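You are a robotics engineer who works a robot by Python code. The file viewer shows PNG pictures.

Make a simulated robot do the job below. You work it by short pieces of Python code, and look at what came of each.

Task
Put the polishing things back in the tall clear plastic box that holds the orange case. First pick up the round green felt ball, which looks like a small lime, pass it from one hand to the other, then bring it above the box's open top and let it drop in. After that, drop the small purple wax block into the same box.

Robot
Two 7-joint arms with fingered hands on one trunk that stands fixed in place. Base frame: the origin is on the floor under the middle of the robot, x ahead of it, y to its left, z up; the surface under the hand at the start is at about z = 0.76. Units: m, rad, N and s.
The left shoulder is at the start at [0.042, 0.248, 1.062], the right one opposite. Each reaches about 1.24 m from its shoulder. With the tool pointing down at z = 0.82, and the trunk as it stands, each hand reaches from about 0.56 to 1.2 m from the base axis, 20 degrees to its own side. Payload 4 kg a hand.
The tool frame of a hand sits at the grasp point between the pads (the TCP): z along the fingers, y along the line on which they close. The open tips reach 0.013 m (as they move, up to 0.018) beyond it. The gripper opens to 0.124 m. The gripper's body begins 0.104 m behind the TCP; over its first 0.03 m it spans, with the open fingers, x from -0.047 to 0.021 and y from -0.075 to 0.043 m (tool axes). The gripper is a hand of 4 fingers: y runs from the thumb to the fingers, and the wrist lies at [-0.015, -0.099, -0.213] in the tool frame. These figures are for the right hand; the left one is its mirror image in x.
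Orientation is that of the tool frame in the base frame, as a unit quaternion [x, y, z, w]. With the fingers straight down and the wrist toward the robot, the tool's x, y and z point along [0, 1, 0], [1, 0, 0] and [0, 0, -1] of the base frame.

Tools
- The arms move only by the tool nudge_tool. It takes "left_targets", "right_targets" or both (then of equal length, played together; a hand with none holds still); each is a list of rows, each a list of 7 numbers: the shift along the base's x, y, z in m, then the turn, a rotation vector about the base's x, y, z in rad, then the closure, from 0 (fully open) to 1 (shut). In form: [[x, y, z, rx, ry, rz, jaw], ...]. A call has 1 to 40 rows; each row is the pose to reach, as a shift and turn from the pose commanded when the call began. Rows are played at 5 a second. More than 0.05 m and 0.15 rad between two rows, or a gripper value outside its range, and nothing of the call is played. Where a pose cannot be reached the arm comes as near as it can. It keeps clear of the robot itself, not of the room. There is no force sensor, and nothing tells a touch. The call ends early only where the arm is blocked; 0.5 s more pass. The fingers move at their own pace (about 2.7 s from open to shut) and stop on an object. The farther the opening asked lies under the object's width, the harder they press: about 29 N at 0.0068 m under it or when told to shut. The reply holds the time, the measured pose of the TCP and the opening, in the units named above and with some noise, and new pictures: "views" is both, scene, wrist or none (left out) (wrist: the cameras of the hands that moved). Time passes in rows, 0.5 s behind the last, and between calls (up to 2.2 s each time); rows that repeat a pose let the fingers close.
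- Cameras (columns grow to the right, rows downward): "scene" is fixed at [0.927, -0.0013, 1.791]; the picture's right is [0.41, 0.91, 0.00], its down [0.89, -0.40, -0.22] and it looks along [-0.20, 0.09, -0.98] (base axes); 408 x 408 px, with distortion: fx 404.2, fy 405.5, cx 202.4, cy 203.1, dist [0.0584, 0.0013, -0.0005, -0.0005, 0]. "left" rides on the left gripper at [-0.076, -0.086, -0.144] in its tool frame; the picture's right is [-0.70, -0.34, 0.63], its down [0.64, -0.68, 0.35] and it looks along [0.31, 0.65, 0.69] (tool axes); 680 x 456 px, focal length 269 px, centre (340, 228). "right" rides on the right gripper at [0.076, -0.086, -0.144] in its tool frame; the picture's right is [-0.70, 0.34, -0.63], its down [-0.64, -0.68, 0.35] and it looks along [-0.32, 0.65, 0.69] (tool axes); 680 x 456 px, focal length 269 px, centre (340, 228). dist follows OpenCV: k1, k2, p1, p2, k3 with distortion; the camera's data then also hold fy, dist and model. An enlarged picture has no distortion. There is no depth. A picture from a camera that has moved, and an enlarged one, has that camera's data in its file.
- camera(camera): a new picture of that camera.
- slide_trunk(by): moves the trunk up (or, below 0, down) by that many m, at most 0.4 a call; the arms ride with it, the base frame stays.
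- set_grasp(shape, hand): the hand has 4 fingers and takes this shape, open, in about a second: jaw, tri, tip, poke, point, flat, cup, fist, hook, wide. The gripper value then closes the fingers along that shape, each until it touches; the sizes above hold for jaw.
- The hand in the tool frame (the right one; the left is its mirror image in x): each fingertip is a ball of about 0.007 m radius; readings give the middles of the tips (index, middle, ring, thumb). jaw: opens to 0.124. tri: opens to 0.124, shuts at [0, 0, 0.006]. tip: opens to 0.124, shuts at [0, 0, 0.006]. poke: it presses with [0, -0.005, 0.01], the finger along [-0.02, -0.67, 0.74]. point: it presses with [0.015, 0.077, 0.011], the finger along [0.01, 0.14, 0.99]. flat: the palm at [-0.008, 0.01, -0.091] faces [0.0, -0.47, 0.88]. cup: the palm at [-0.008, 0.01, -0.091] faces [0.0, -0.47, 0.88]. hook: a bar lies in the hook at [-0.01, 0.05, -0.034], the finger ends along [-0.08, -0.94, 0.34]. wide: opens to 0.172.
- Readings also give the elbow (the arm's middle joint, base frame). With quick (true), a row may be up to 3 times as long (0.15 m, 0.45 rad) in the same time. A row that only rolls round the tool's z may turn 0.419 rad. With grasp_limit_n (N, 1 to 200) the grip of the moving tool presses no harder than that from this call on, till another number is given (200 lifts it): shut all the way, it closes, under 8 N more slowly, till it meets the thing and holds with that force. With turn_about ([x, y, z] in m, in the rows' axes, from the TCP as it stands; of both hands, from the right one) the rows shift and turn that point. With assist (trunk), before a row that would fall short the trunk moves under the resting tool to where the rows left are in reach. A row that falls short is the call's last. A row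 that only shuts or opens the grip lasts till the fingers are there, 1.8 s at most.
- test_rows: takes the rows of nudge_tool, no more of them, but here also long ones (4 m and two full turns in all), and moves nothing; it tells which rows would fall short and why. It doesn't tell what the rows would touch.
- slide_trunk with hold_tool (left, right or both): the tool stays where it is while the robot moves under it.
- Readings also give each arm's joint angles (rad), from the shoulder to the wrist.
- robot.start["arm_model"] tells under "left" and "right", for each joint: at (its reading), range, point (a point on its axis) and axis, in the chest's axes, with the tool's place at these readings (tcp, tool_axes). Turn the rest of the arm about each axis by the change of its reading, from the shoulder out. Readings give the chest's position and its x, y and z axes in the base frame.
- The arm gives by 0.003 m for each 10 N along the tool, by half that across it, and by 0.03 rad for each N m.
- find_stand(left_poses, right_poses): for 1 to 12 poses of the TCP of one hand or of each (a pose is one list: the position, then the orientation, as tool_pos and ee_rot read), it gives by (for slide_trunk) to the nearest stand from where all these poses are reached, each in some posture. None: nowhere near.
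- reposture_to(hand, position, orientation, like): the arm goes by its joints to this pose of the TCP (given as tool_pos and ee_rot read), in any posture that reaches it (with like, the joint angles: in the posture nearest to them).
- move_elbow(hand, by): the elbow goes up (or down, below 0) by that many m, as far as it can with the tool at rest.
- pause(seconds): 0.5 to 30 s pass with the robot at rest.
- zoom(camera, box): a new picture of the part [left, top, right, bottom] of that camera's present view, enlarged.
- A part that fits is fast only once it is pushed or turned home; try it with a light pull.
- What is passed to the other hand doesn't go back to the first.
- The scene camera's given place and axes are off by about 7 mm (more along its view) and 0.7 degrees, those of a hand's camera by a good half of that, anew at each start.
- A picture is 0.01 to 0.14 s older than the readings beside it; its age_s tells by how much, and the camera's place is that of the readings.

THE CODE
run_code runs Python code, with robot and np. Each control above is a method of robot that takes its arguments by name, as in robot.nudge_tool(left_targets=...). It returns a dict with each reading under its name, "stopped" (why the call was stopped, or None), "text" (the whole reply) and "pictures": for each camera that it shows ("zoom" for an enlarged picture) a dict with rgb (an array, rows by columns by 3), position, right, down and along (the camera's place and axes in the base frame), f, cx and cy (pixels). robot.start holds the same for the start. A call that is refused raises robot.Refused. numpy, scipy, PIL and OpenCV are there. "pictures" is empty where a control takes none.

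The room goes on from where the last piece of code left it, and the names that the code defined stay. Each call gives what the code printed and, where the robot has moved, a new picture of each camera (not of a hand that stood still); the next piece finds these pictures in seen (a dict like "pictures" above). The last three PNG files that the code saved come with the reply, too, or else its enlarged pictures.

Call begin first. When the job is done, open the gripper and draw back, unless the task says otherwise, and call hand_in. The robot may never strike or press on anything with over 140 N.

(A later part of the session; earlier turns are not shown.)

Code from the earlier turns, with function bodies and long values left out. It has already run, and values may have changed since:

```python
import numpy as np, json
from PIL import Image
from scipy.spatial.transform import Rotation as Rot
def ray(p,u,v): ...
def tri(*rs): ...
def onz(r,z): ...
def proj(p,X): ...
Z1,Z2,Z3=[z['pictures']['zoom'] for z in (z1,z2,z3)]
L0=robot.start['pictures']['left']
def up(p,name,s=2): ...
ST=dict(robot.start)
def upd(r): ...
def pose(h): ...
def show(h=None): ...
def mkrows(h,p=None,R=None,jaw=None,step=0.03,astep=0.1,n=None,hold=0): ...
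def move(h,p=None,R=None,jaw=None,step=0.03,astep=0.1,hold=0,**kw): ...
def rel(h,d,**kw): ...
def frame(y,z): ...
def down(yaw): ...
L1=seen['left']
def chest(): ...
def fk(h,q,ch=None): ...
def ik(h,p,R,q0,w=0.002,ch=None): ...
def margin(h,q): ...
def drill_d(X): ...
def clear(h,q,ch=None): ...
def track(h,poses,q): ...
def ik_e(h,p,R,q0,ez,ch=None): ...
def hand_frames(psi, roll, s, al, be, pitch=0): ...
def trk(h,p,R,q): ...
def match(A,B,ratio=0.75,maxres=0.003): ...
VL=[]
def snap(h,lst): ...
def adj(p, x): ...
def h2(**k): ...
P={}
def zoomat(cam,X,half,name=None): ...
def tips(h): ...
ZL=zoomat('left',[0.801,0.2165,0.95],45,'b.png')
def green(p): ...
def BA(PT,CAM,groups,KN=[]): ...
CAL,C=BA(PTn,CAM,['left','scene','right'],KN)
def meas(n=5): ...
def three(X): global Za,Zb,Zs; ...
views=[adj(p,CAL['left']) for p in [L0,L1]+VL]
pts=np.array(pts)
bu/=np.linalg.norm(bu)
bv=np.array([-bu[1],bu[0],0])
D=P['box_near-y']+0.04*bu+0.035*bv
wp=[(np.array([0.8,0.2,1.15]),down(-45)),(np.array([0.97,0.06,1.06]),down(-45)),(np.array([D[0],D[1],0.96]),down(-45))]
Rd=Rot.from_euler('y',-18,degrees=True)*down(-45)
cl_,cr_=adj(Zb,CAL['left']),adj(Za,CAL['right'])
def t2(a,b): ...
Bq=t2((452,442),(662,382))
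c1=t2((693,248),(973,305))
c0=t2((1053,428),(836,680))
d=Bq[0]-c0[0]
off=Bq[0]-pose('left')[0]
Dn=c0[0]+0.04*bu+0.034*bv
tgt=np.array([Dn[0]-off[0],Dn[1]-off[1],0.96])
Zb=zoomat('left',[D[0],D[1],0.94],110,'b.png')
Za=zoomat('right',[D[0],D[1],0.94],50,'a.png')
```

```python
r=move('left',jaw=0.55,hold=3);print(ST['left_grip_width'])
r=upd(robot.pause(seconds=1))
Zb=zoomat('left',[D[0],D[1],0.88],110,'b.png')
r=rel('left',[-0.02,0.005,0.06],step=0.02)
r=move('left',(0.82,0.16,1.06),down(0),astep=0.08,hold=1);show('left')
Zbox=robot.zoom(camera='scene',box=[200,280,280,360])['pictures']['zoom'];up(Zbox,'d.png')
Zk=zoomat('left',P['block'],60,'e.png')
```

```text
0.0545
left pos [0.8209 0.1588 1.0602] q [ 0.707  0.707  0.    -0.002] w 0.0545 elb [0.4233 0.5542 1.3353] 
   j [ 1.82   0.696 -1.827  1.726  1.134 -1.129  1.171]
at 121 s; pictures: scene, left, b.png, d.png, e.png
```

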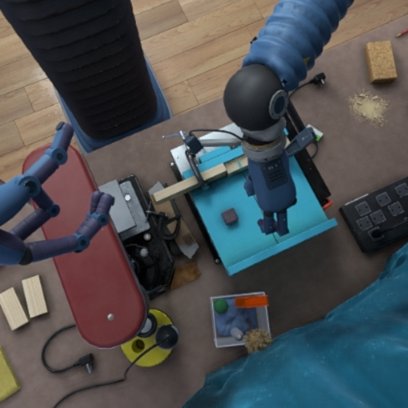

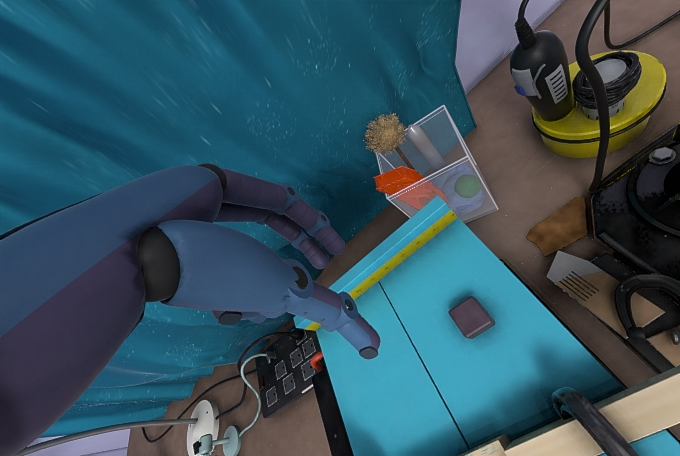

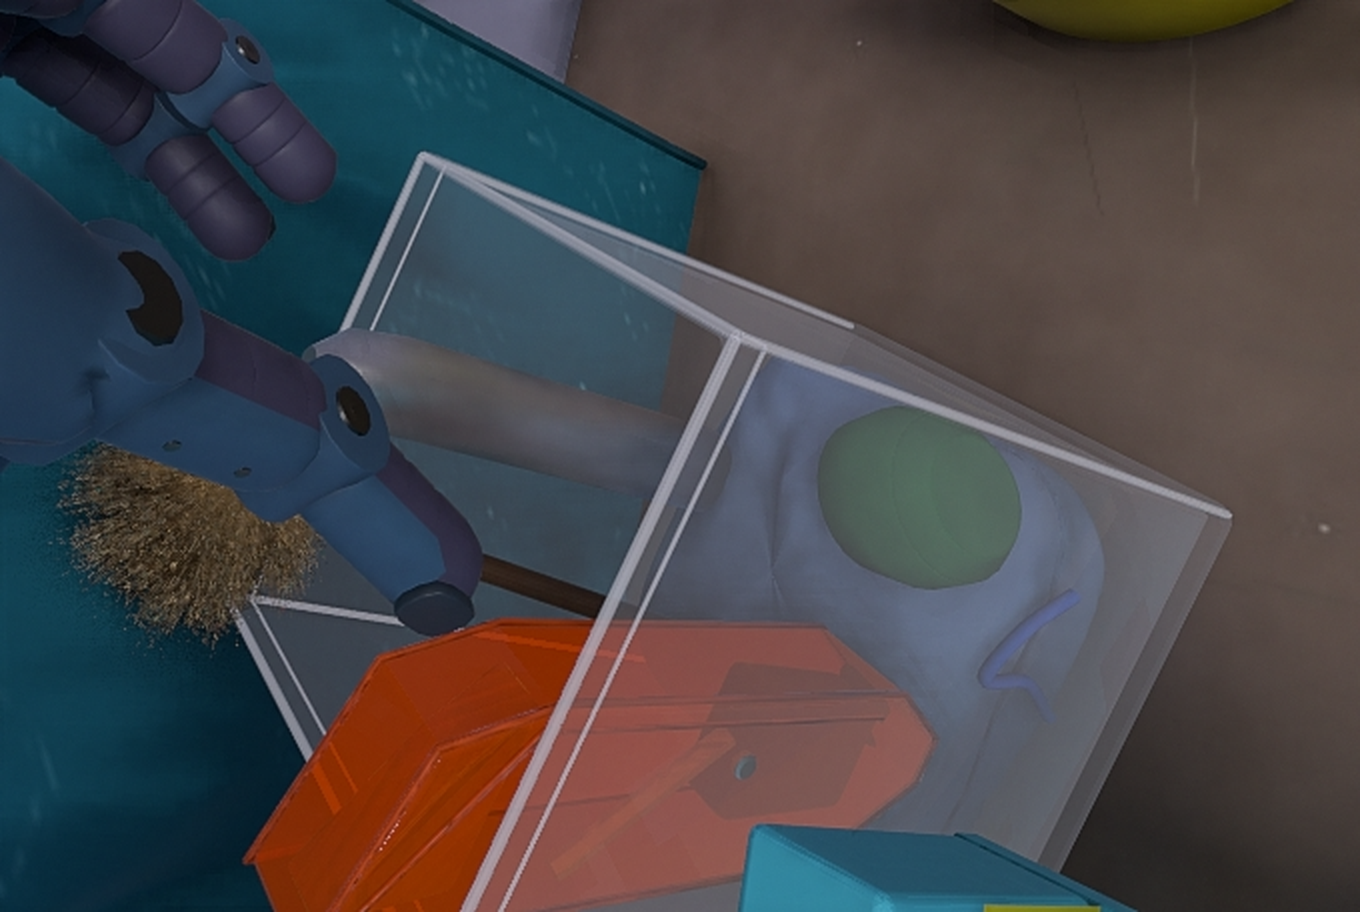

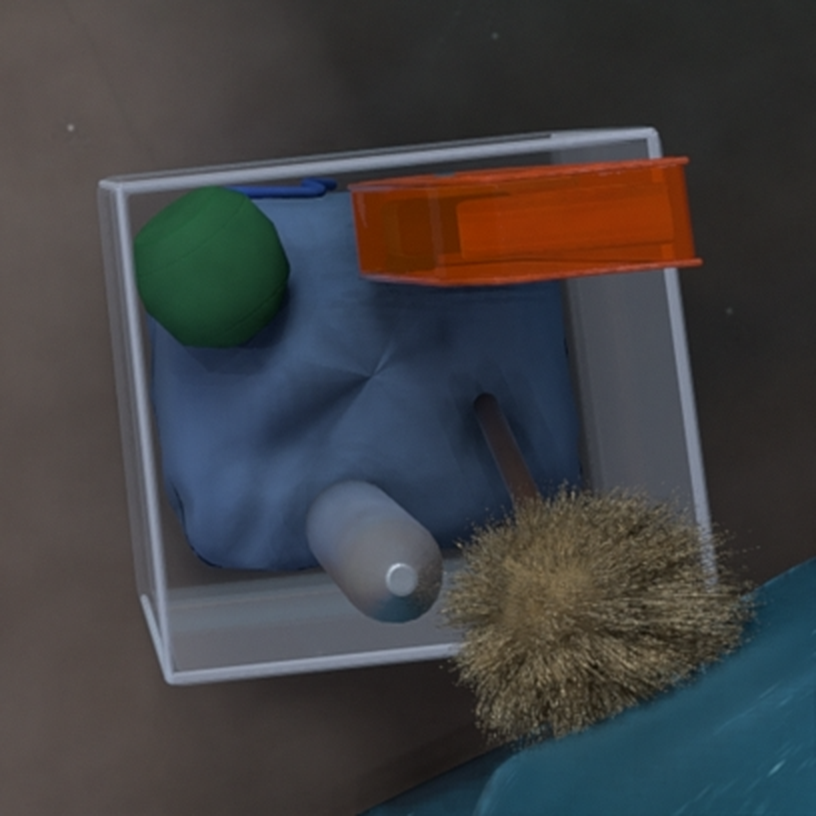

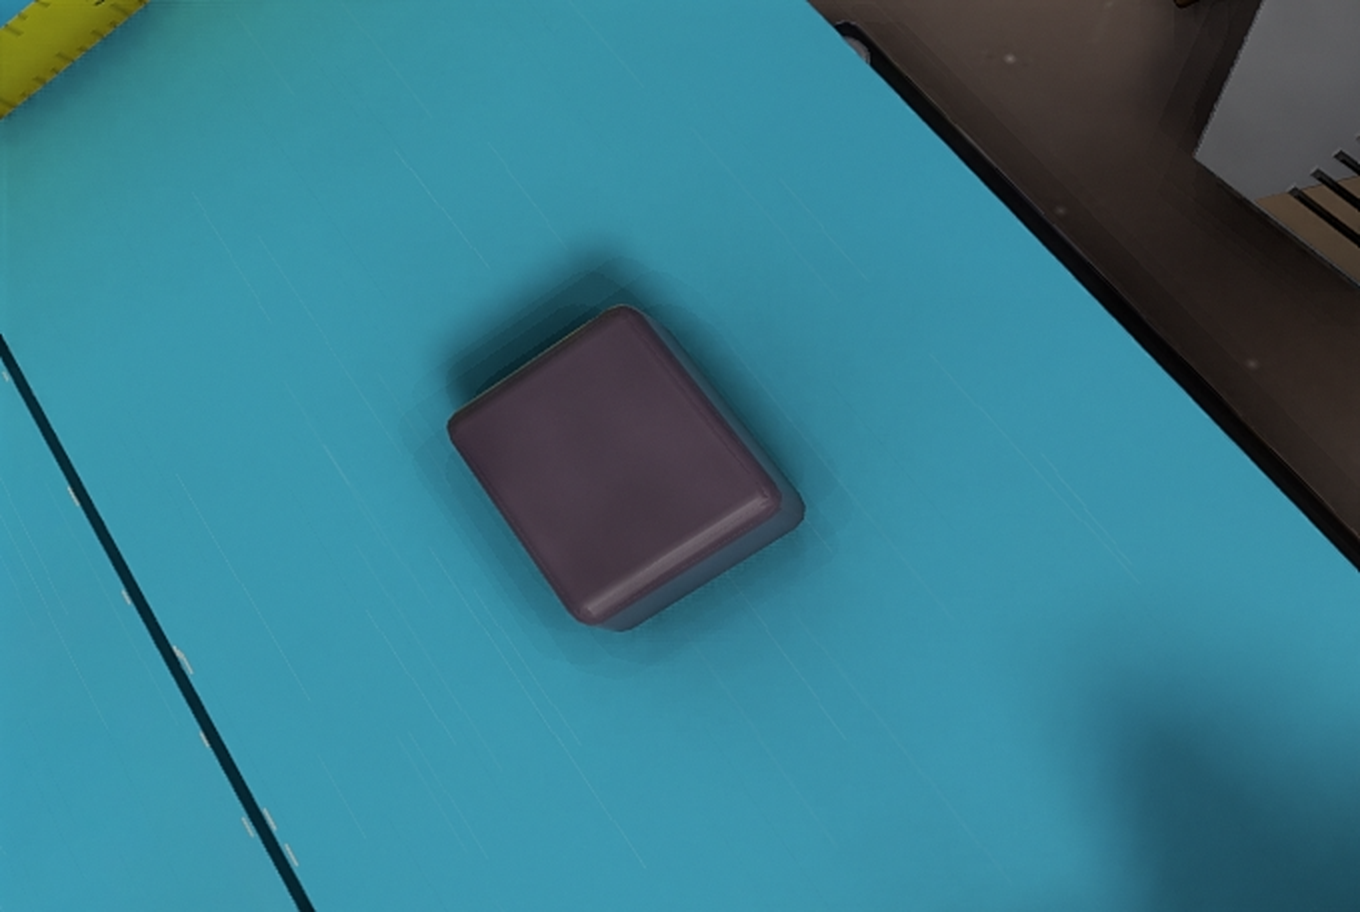

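```python
ck=adj(Zk,CAL['left']);cs=adj(Z1,CAL['scene']);cz=adj(ZL,CAL['left'])
cor=[(443,423),(627,298),(785,500),(588,630)]
print('corner tri',tri(ray(ck,586/2,612/2),ray(cz,945/2,203/2)))
for z in (0.908,0.912):
    Cn=np.array([onz(ray(ck,u/2,v/2),z) for u,v in cor]);print(Cn,Cn.mean(0))
    for i in range(4):
        e=Cn[(i+1)%4]-Cn[i];print(np.linalg.norm(e).round(4),np.degrees(np.arctan2(e[1],e[0])).round(1))
print('bottom corner',onz(ray(ck,808/2,515/2),0.895),onz(ray(ck,620/2,636/2),0.895))
print(onz(ray(cz,970/2,282/2),0.895),onz(ray(cz,945/2,203/2),0.911))
```

```text
corner tri (array([0.7881, 0.1396, 0.9126]), [0.0001, 0.0001])
[[0.8167 0.142  0.908 ]
 [0.8168 0.1127 0.908 ]
 [0.7878 0.1128 0.908 ]
 [0.787  0.1417 0.908 ]] [0.8021 0.1273 0.908 ]
0.0293 -89.8
0.029 179.9
0.0289 91.5
0.0296 0.7
[[0.8155 0.1411 0.912 ]
 [0.8156 0.1123 0.912 ]
 [0.787  0.1123 0.912 ]
 [0.7863 0.1408 0.912 ]] [0.8011 0.1266 0.912 ]
0.0289 -89.8
0.0286 179.9
0.0285 91.5
0.0292 0.7
bottom corner [0.7875 0.1133 0.895 ] [0.787  0.1415 0.895 ]
[0.7894 0.1385 0.895 ] [0.7892 0.1379 0.911 ]
at 121 s; pictures: none, as the robot has not moved
```

```python
K=np.array([0.8015,0.1268,0.903])
r=move('left',(K[0],K[1],1.0),down(-90),jaw=0.5,astep=0.12);show('left')
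r=move('left',(K[0],K[1],0.94),down(-90),step=0.015,hold=1);show('left');print(clear('left',ST['left_joint angles']))
Zb=zoomat('left',[K[0],K[1],0.92],90,'b.png')
c=adj(Zb,CAL['left']);print([(2*proj(c,t)).round() for t in tips('left')[[0,1,3]]],[(2*proj(c,K+[a*0.0145,b*0.0145,0.008])).round() for a,b in((1,1),(1,-1),(-1,-1),(-1,1))])
```

```text
left pos [0.8002 0.1253 0.999 ] q [1.    0.    0.    0.003] w 0.0634 elb [0.4425 0.5412 1.2288] 
   j [ 1.557  0.668 -1.573  1.456  2.046 -1.1   -0.913]
left pos [0.8018 0.1281 0.9412] q [ 1.     0.    -0.003 -0.003] w 0.0634 elb [0.4446 0.5368 1.2049] 
   j [ 1.508  0.658 -1.599  1.435  2.026 -1.059 -0.946]
[0.604, 0.301, 0.203]
[array([492., 208.]), array([413., 278.]), array([673., 739.])] [array([619., 614.]), array([546., 445.]), array([683., 333.]), array([773., 499.])]
at 126 s; pictures: scene, left, b.png
```

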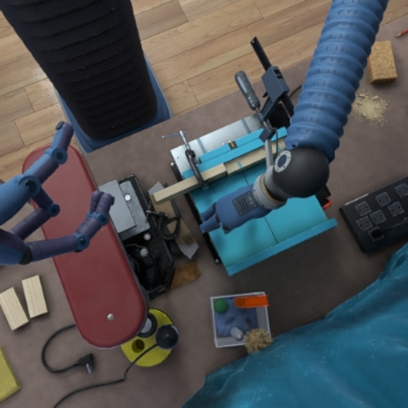

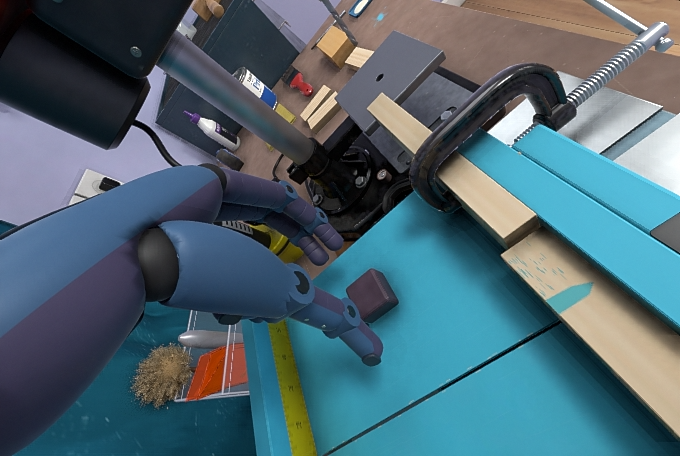

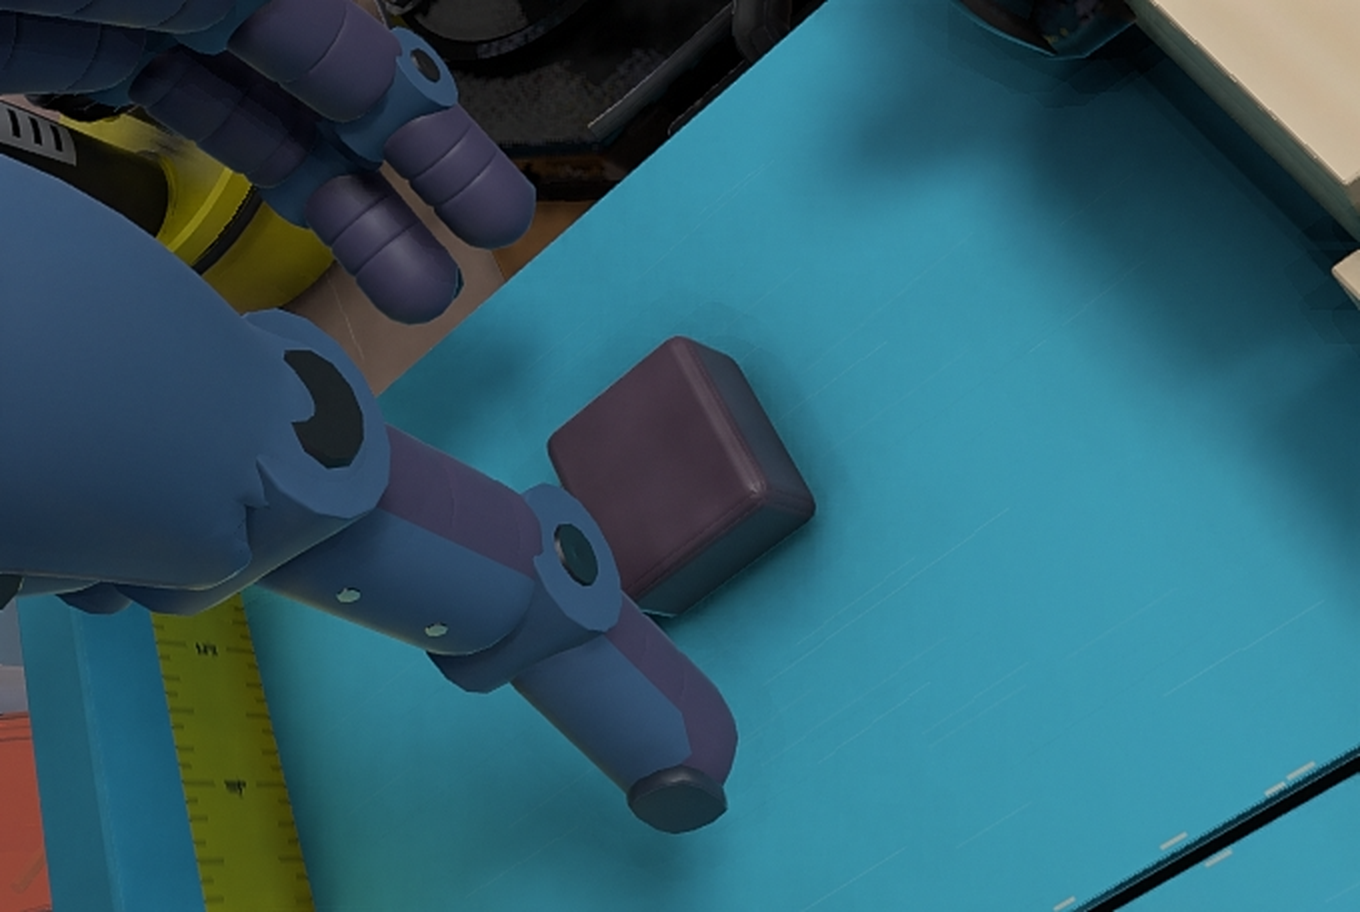

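```python
r=move('left',(K[0],K[1],0.917),down(-90),jaw=0.58,step=0.008,hold=1);show('left')
r=move('left',(K[0],K[1],0.911),down(-90),step=0.004,hold=1);show('left');print(tips('left'))
Zb=zoomat('left',K,90,'a.png')
r=move('left',jaw=1.0,hold=3,grasp_limit_n=10);print(ST['left_fingertips'],ST['left_grip_width'])
r=rel('left',[0,0,0.03],step=0.01,hold=2);print(ST['left_fingertips'],ST['left_grip_width']);show('left')
Zb=zoomat('left',pose('left')[0],90,'b.png')
Za=zoomat('right',pose('left')[0],45,'c.png')
```

```text
left pos [0.8006 0.1279 0.916 ] q [ 1.     0.001  0.001 -0.001] w 0.0506 elb [0.4458 0.5386 1.188 ] 
   j [ 1.475  0.658 -1.595  1.433  2.007 -1.037 -0.96 ]
left pos [0.8022 0.1259 0.912 ] q [ 1.     0.    -0.001  0.004] w 0.0517 elb [0.4458 0.536  1.1854] 
   j [ 1.466  0.654 -1.59   1.426  2.012 -1.035 -0.967]
[[0.7946 0.0929 0.9069]
 [0.8116 0.0931 0.9078]
 [0.8262 0.1368 0.9787]
 [0.8026 0.1611 0.9062]]
[[-0.0088, 0.0196, 0.0047], [0.0097, 0.019, 0.0055], [0.0236, -0.0087, -0.0748], [0.0004, -0.0253, 0.0061]] 0.0291
[[-0.0088, 0.019, 0.0044], [0.0097, 0.019, 0.0055], [0.0242, -0.0063, -0.0798], [0.0002, -0.026, 0.0074]] 0.0298
left pos [0.8022 0.1252 0.9411] q [ 1.     0.    -0.001  0.004] w 0.0298 elb [0.4455 0.5375 1.2002] 
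   j [ 1.487  0.656 -1.58   1.435  2.018 -1.059 -0.948]
at 132 s; pictures: scene, left, a.png, b.png, c.png
```

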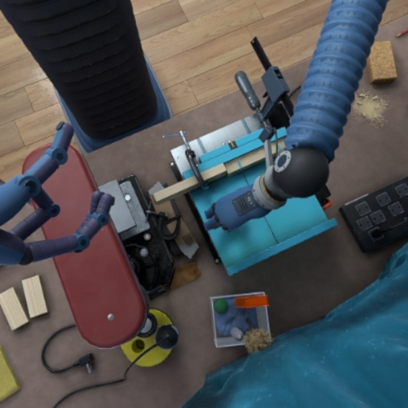

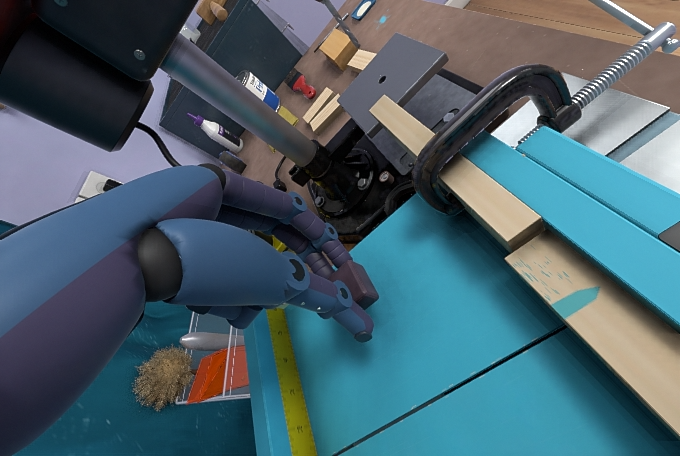

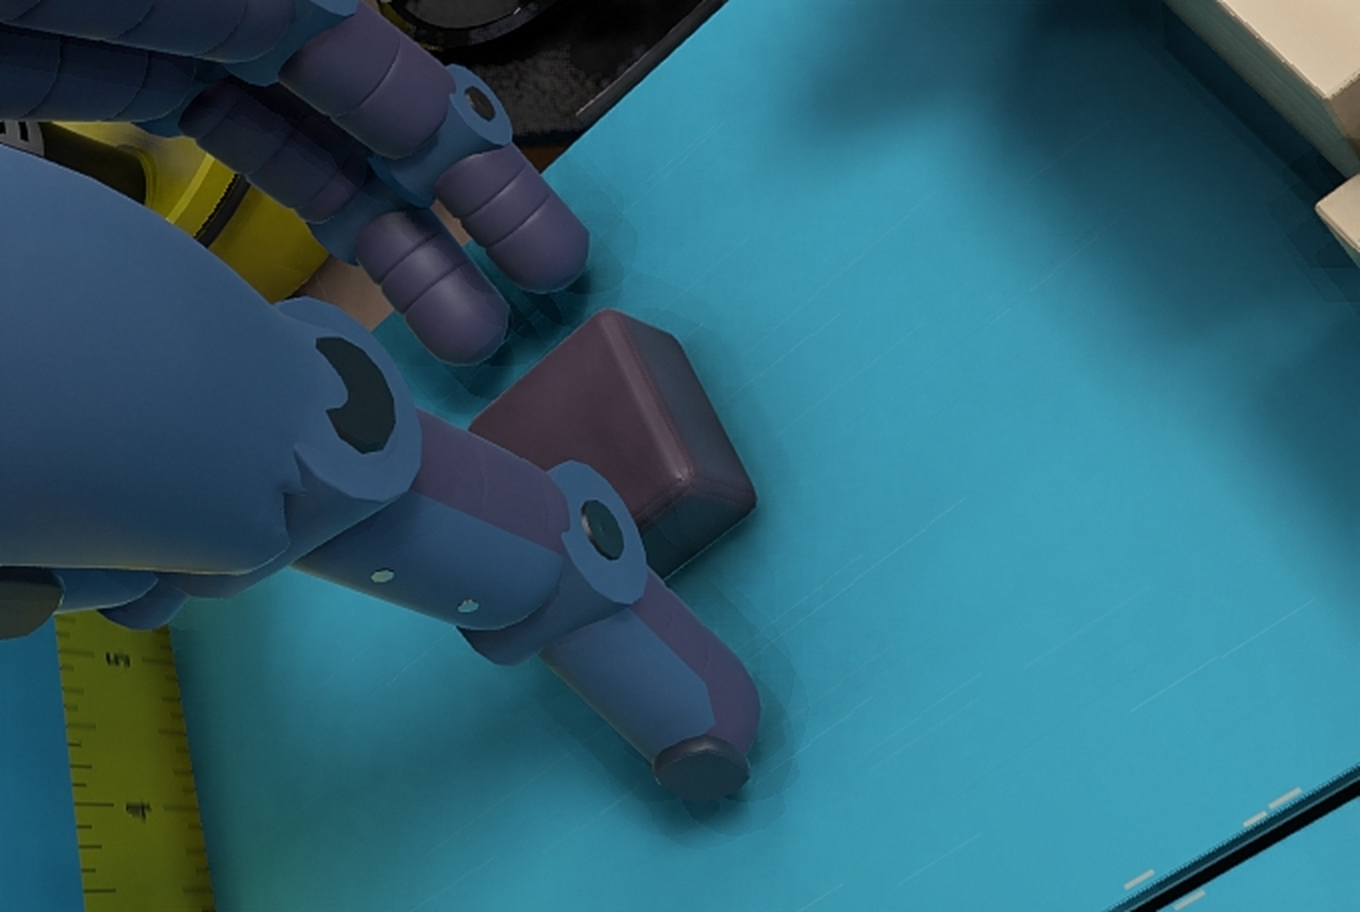

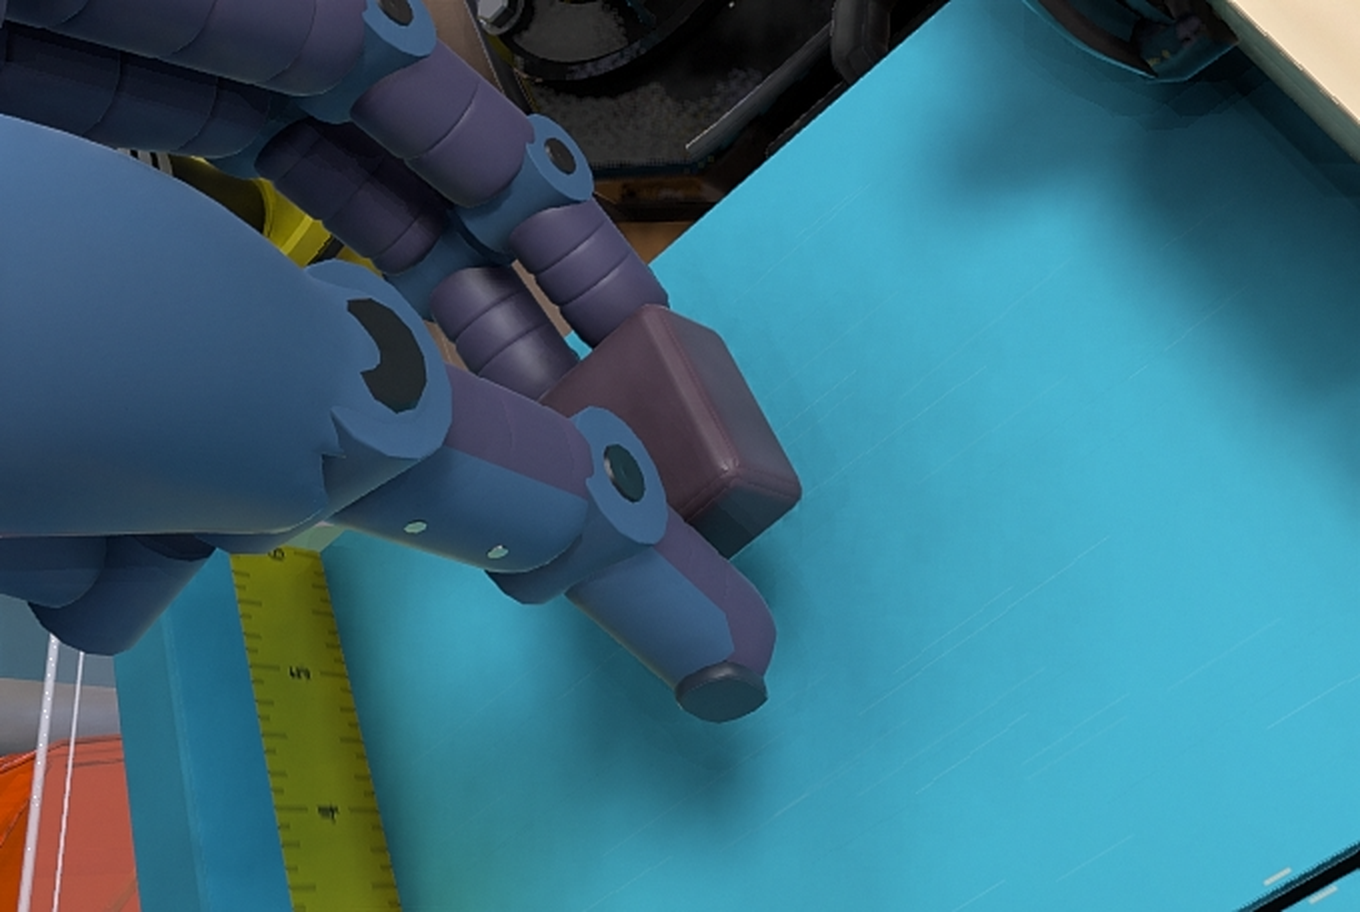

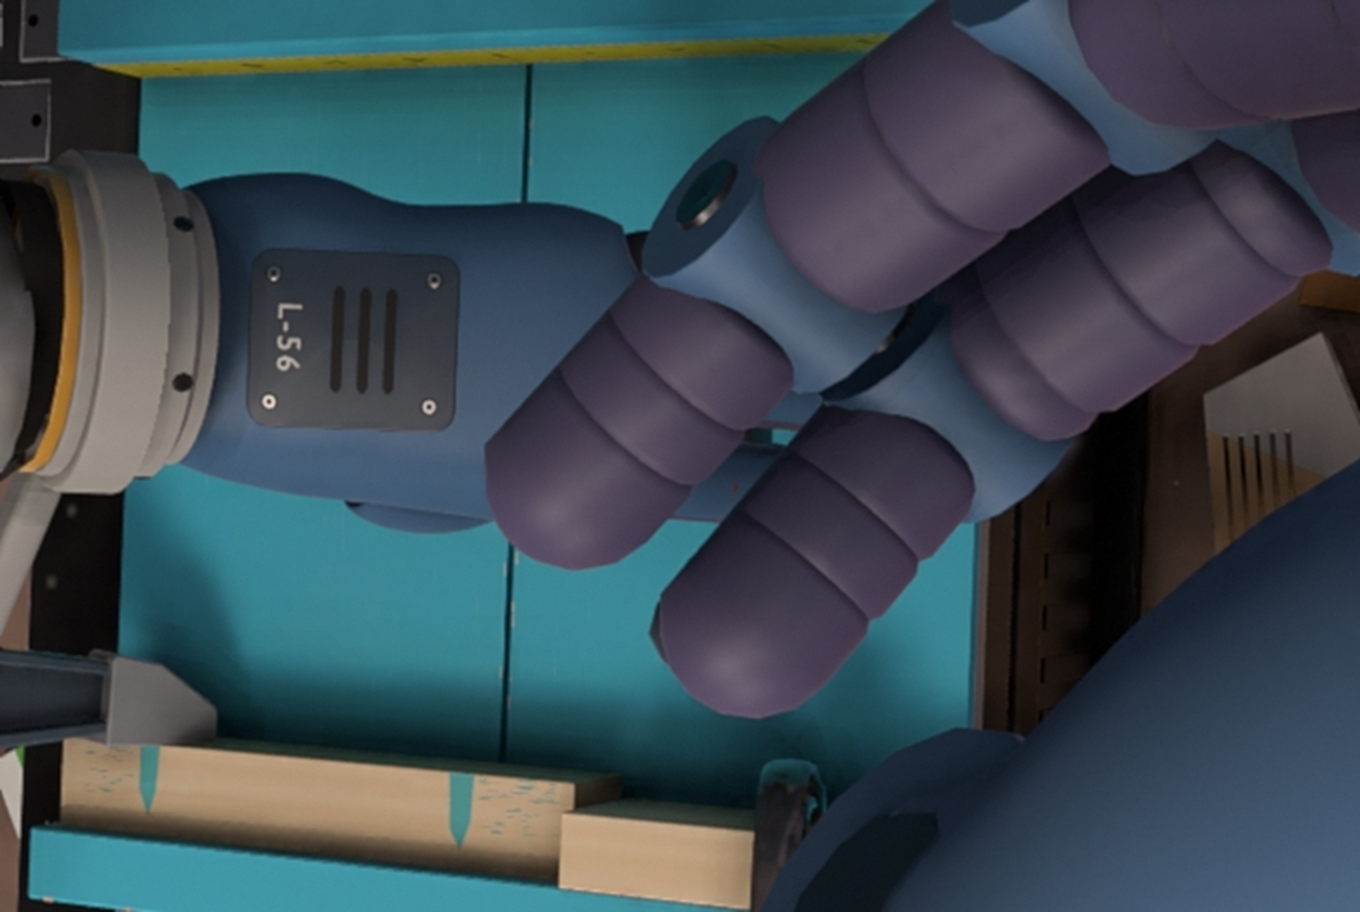

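```python
r=rel('left',[0,0,0.09],step=0.02)
r=move('left',(0.91,0.09,1.04),Rd,step=0.02,astep=0.08);print(ST['left_grip_width'])
Dk=np.array([0.9405,0.0167,0])+0.043*bu+0.038*bv
tg=Dk-Rd.apply([-0.001,-0.003,0.009]);print(Dk,tg)
r=move('left',(tg[0],tg[1],1.0),Rd,step=0.015)
r=move('left',(tg[0],tg[1],0.961),Rd,step=0.01,hold=1);show('left');print(tips('left'))
Zb=zoomat('left',[D[0],D[1],0.94],110,'b.png');Za=zoomat('right',[D[0],D[1],0.94],50,'a.png')
```

```text
0.0
[0.9934 0.0388 0.    ] [0.9934 0.0374 0.0094]
left pos [0.9943 0.0377 0.9622] q [0.913 0.377 0.144 0.058] w 0.0 elb [0.5039 0.4222 1.2394] 
   j [ 1.569  0.415 -1.756  1.197  1.312 -0.525  0.113]
[[0.9927 0.0299 0.9568]
 [1.0032 0.0431 0.9609]
 [0.982  0.0599 1.0399]
 [0.9924 0.041  0.956 ]]
at 143 s; pictures: scene, left, b.png, a.png
```

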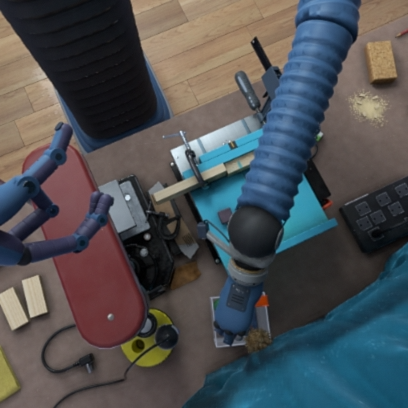

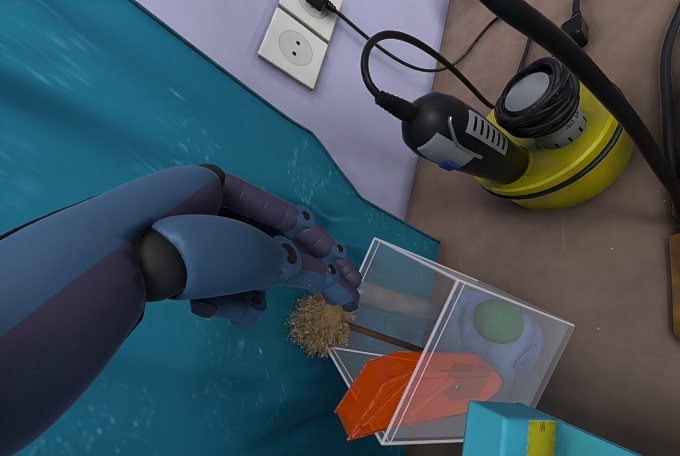

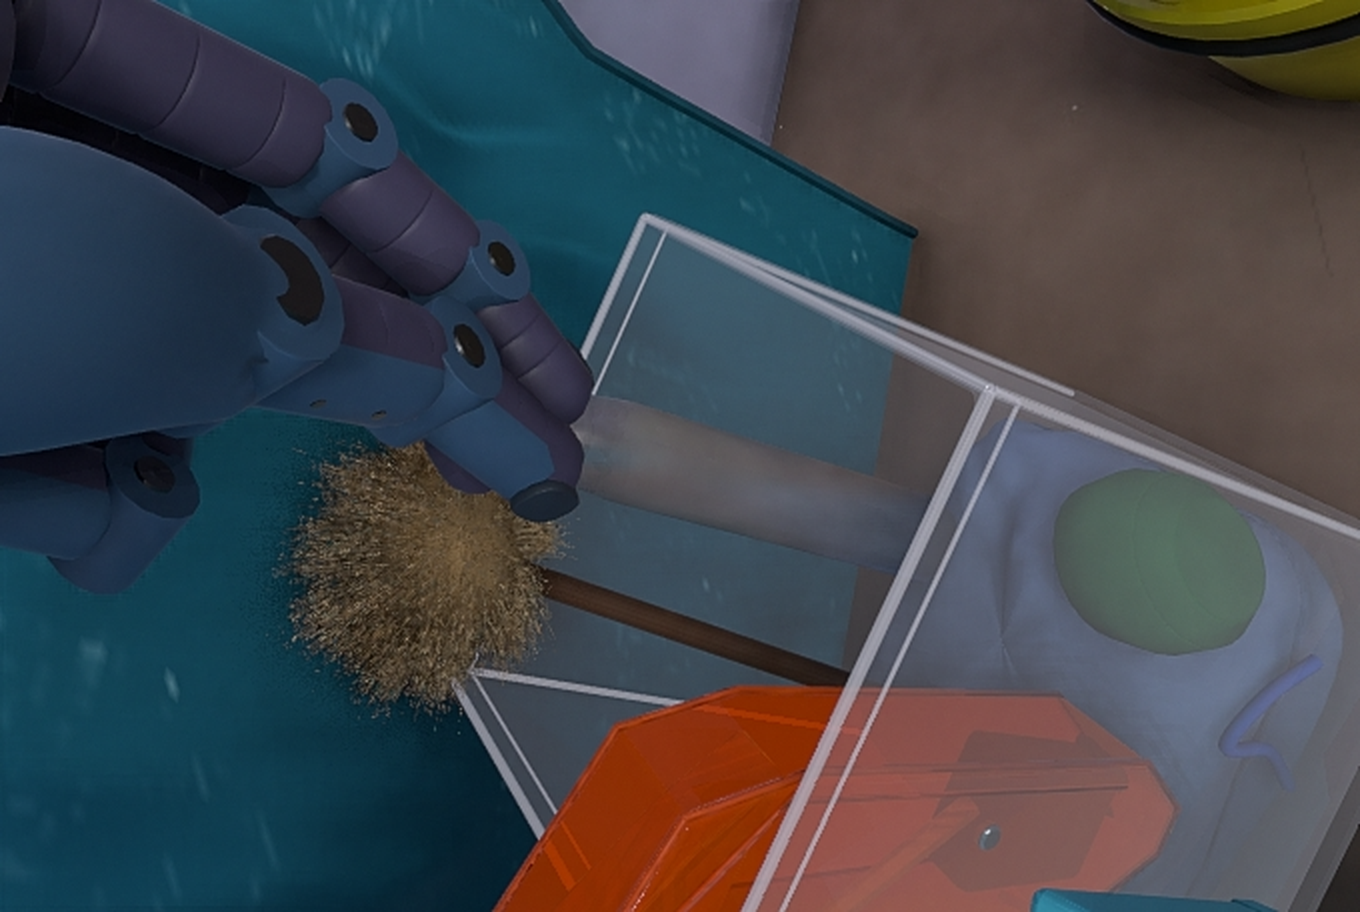

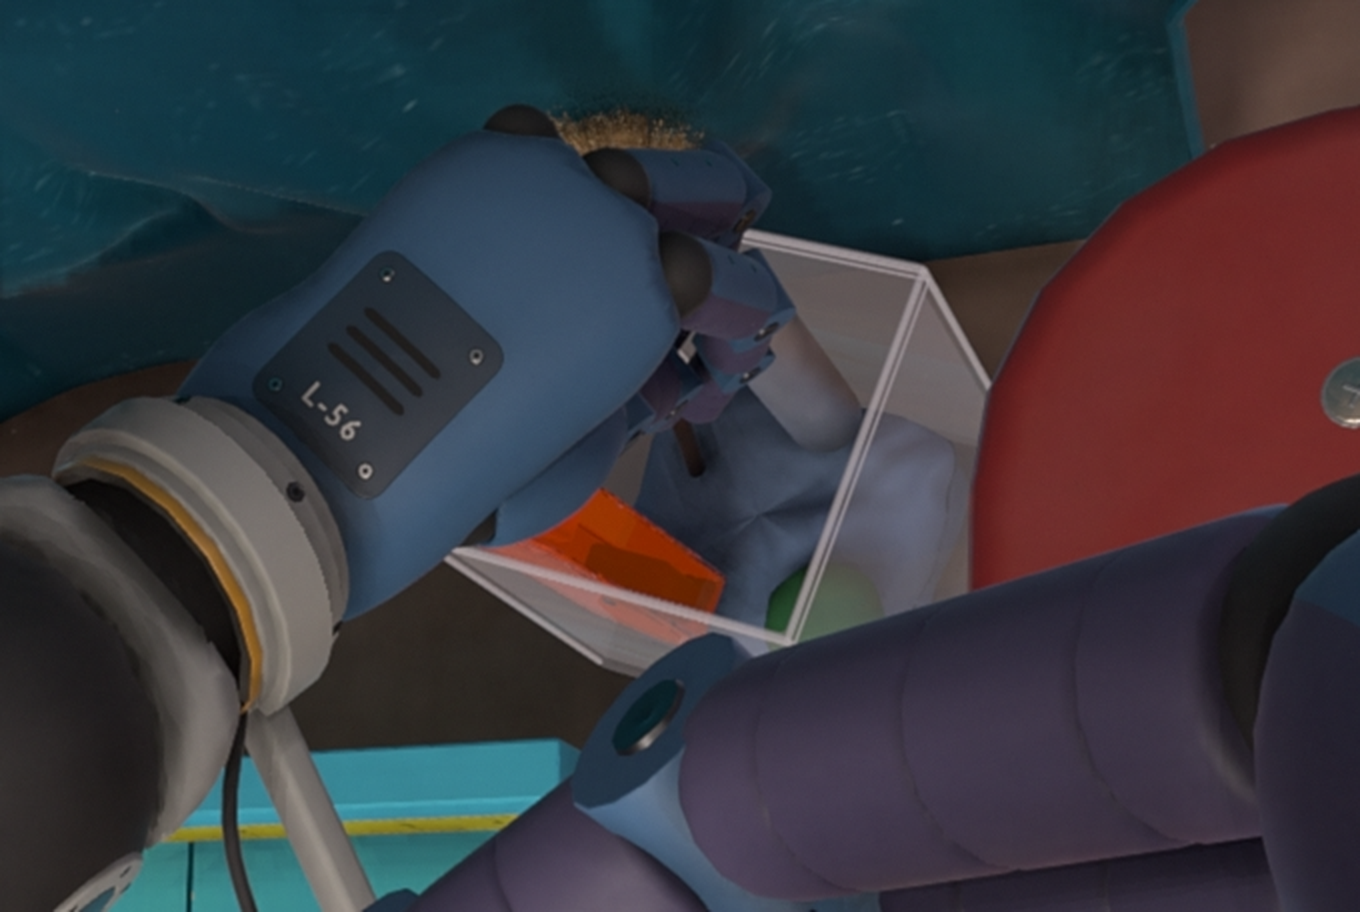

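```python
r=rel('left',[-0.02,0.005,0.06],step=0.02)
r=move('left',(0.82,0.16,1.05),down(-10),jaw=0.5,astep=0.08,hold=1);show('left')
Zk=zoomat('left',P['block'],60,'e.png')
Zs=zoomat('scene',P['block'],35,'c.png')
```

```text
left pos [0.8186 0.1578 1.0484] q [0.765 0.644 0.002 0.001] w 0.0604 elb [0.4201 0.5672 1.3125] 
   j [ 1.735  0.731 -1.756  1.73   1.136 -1.051  0.981]
at 149 s; pictures: scene, left, e.png, c.png
```

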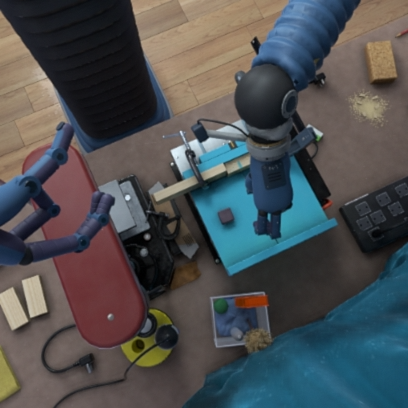

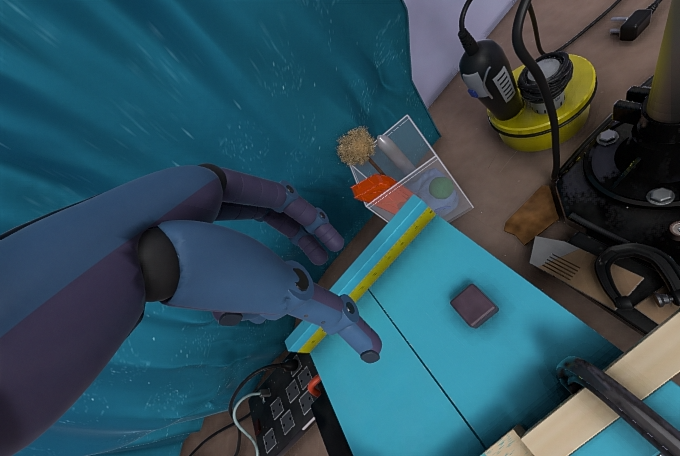

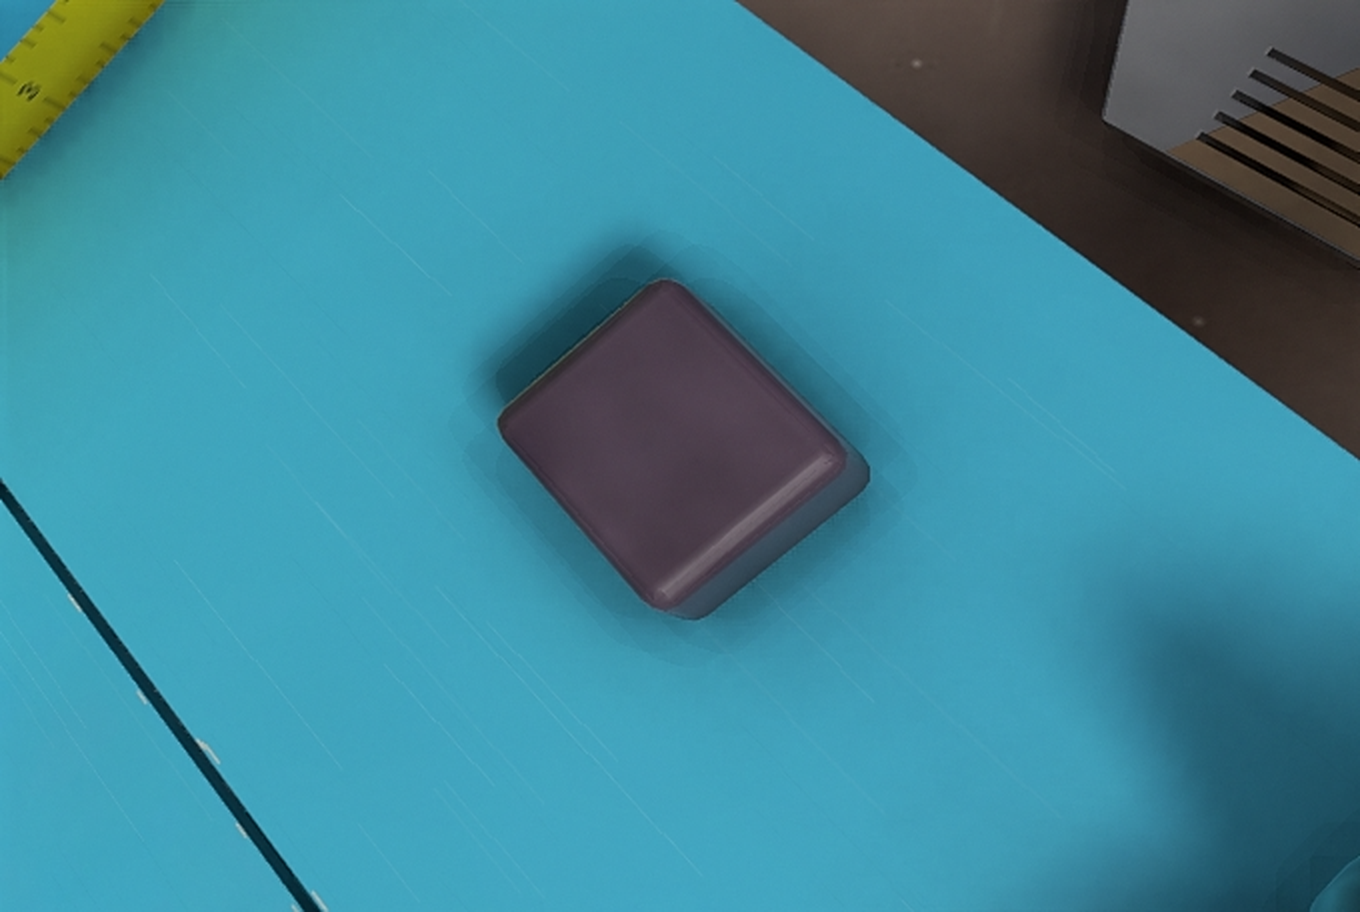

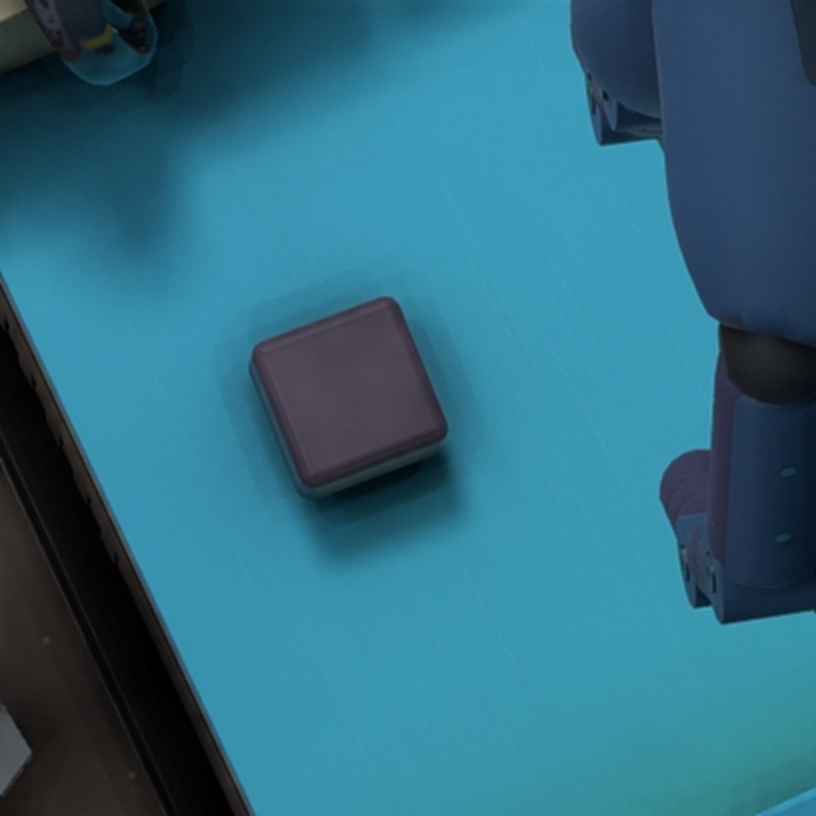

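```python
ck=adj(Zk,CAL['left']);cs=adj(Zs,CAL['scene'])
cor=[(493,425),(665,272),(853,460),(662,617)];cors=[(452,436),(307,492),(247,350),(393,291)]
for a,b in zip(cor,cors): print(tri(ray(ck,a[0]/2,a[1]/2),ray(cs,b[0]/2,b[1]/2)))
Cn=np.array([onz(ray(ck,u/2,v/2),0.9105) for u,v in cor]);print(Cn.mean(0))
for i in range(4):
    e=Cn[(i+1)%4]-Cn[i];print(np.linalg.norm(e).round(4),np.degrees(np.arctan2(e[1],e[0])).round(1))
# thumb/finger joints in tool frame from the hand camera (1x pixels of the last hold)
c=adj(seen['left'],CAL['left']);p,R=pose('left')
def intool(u,v,x):
    o,d=ray(c,u,v);o=R.inv().apply(o-p);d=R.inv().apply(d);return o+d*(x-o[0])/d[0]
for x in (-0.008,-0.011):
    print(x,'thumb distal joint',intool(344,293,x),'prox',intool(298,268,x),'index distal',intool(329,232,x-0.009))
print('thumb tip',intool(360,327,0))
```

```text
(array([0.8123, 0.1328, 0.9134]), [0.0005, 0.0005])
(array([0.8107, 0.1039, 0.9133]), [0.0006, 0.0006])
(array([0.7818, 0.1056, 0.9129]), [0.001, 0.001])
(array([0.7831, 0.1343, 0.9153]), [0.0004, 0.0004])
[0.798  0.1201 0.9105]
0.0291 -92.9
0.0293 176.1
0.0288 86.5
0.0291 -3.3
-0.008 thumb distal joint [-0.008  -0.0127 -0.0157] prox [-0.008  -0.0048 -0.0492] index distal [-0.017   0.0291 -0.0185]
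-0.011 thumb distal joint [-0.011  -0.0159 -0.0209] prox [-0.011  -0.0084 -0.053 ] index distal [-0.02    0.0233 -0.0243]
thumb tip [ 0.     -0.0278  0.0001]
at 149 s; pictures: none, as the robot has not moved
```

```python
K=np.array([0.7975,0.1195,0.904])
Rk=down(-93)*Rot.from_euler('x',1.5,degrees=True)
print('tool y',Rk.apply([0,1,0]))
assert Rk.apply([0,1,0])[2]<0
G=K-Rk.apply([0,-0.003,0])
r=move('left',(G[0],G[1],0.99),Rk,jaw=0.58,astep=0.12)
r=move('left',(G[0],G[1],0.92),Rk,step=0.015,hold=1);show('left')
r=move('left',(G[0],G[1],0.909),Rk,step=0.004,hold=1);show('left');print(ST['left_fingertips'])
if abs(pose('left')[0][2]-0.909)>0.0007: r=move('left',(G[0],G[1],0.909),Rk,hold=1);show('left')
print(tips('left'))
BOX=[240,210,460,358]
def zl(name=None):
    z=robot.zoom(camera='left',box=BOX)['pictures']['zoom']
    if name: up(z,name)
    return z['rgb']
ims=[zl()]
r=move('left',jaw=1.0,hold=3,grasp_limit_n=4);print(ST['time_s'],ST['left_fingertips'],ST['left_grip_width']);ims.append(zl())
r=rel('left',[0,0,0.008],step=0.004,hold=1);print(ST['time_s'],ST['left_fingertips'],ST['left_grip_width']);ims.append(zl())
for i in range(3):
    r=upd(robot.pause(seconds=3));print(ST['time_s'],ST['left_fingertips'],ST['left_grip_width']);ims.append(zl())
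Image.fromarray(np.vstack([np.hstack(ims[i:i+2]) for i in (0,2,4)])).save('m.png')
```

```text
tool y [-0.0523 -0.9983 -0.0262]
left pos [0.7974 0.117  0.9201] q [ 1.    -0.026  0.002 -0.015] w 0.051 elb [0.4488 0.5259 1.1908] 
   j [ 1.443  0.632 -1.564  1.426  1.965 -1.08  -0.976]
left pos [0.7965 0.1158 0.9102] q [ 1.    -0.026  0.002 -0.014] w 0.051 elb [0.4481 0.5226 1.1873] 
   j [ 1.436  0.628 -1.574  1.419  1.965 -1.068 -0.984]
[[-0.0093, 0.0326, 0.0055], [0.0087, 0.033, 0.0054], [0.0238, -0.0109, -0.0659], [0.0, -0.034, 0.006]]
left pos [0.797  0.1173 0.9084] q [ 1.    -0.027  0.001 -0.01 ] w 0.051 elb [0.4502 0.524  1.1856] 
   j [ 1.429  0.628 -1.567  1.414  1.974 -1.07  -0.993]
[[0.786  0.0854 0.9022]
 [0.8039 0.084  0.9024]
 [0.8212 0.1256 0.9745]
 [0.7988 0.1514 0.9031]]
156.8 [[-0.0092, 0.0204, 0.0051], [0.0089, 0.0202, 0.0049], [0.0244, -0.01, -0.0687], [0.0006, -0.0288, 0.0071]] 0.0337
157.8 [[-0.0092, 0.0204, 0.0051], [0.009, 0.0208, 0.0046], [0.0237, -0.0089, -0.0743], [-0.0001, -0.0266, 0.0075]] 0.0319
160.8 [[-0.0092, 0.0204, 0.0051], [0.009, 0.0208, 0.0046], [0.0237, -0.0089, -0.0743], [-0.0001, -0.0266, 0.0075]] 0.0319
163.8 [[-0.0092, 0.0204, 0.0051], [0.009, 0.0208, 0.0046], [0.0237, -0.0089, -0.0743], [-0.0001, -0.0266, 0.0075]] 0.0319
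166.8 [[-0.0092, 0.0204, 0.0051], [0.009, 0.0208, 0.0046], [0.0237, -0.0089, -0.0743], [-0.0001, -0.0266, 0.0075]] 0.0319
at 167 s; pictures: scene, left, m.png
```

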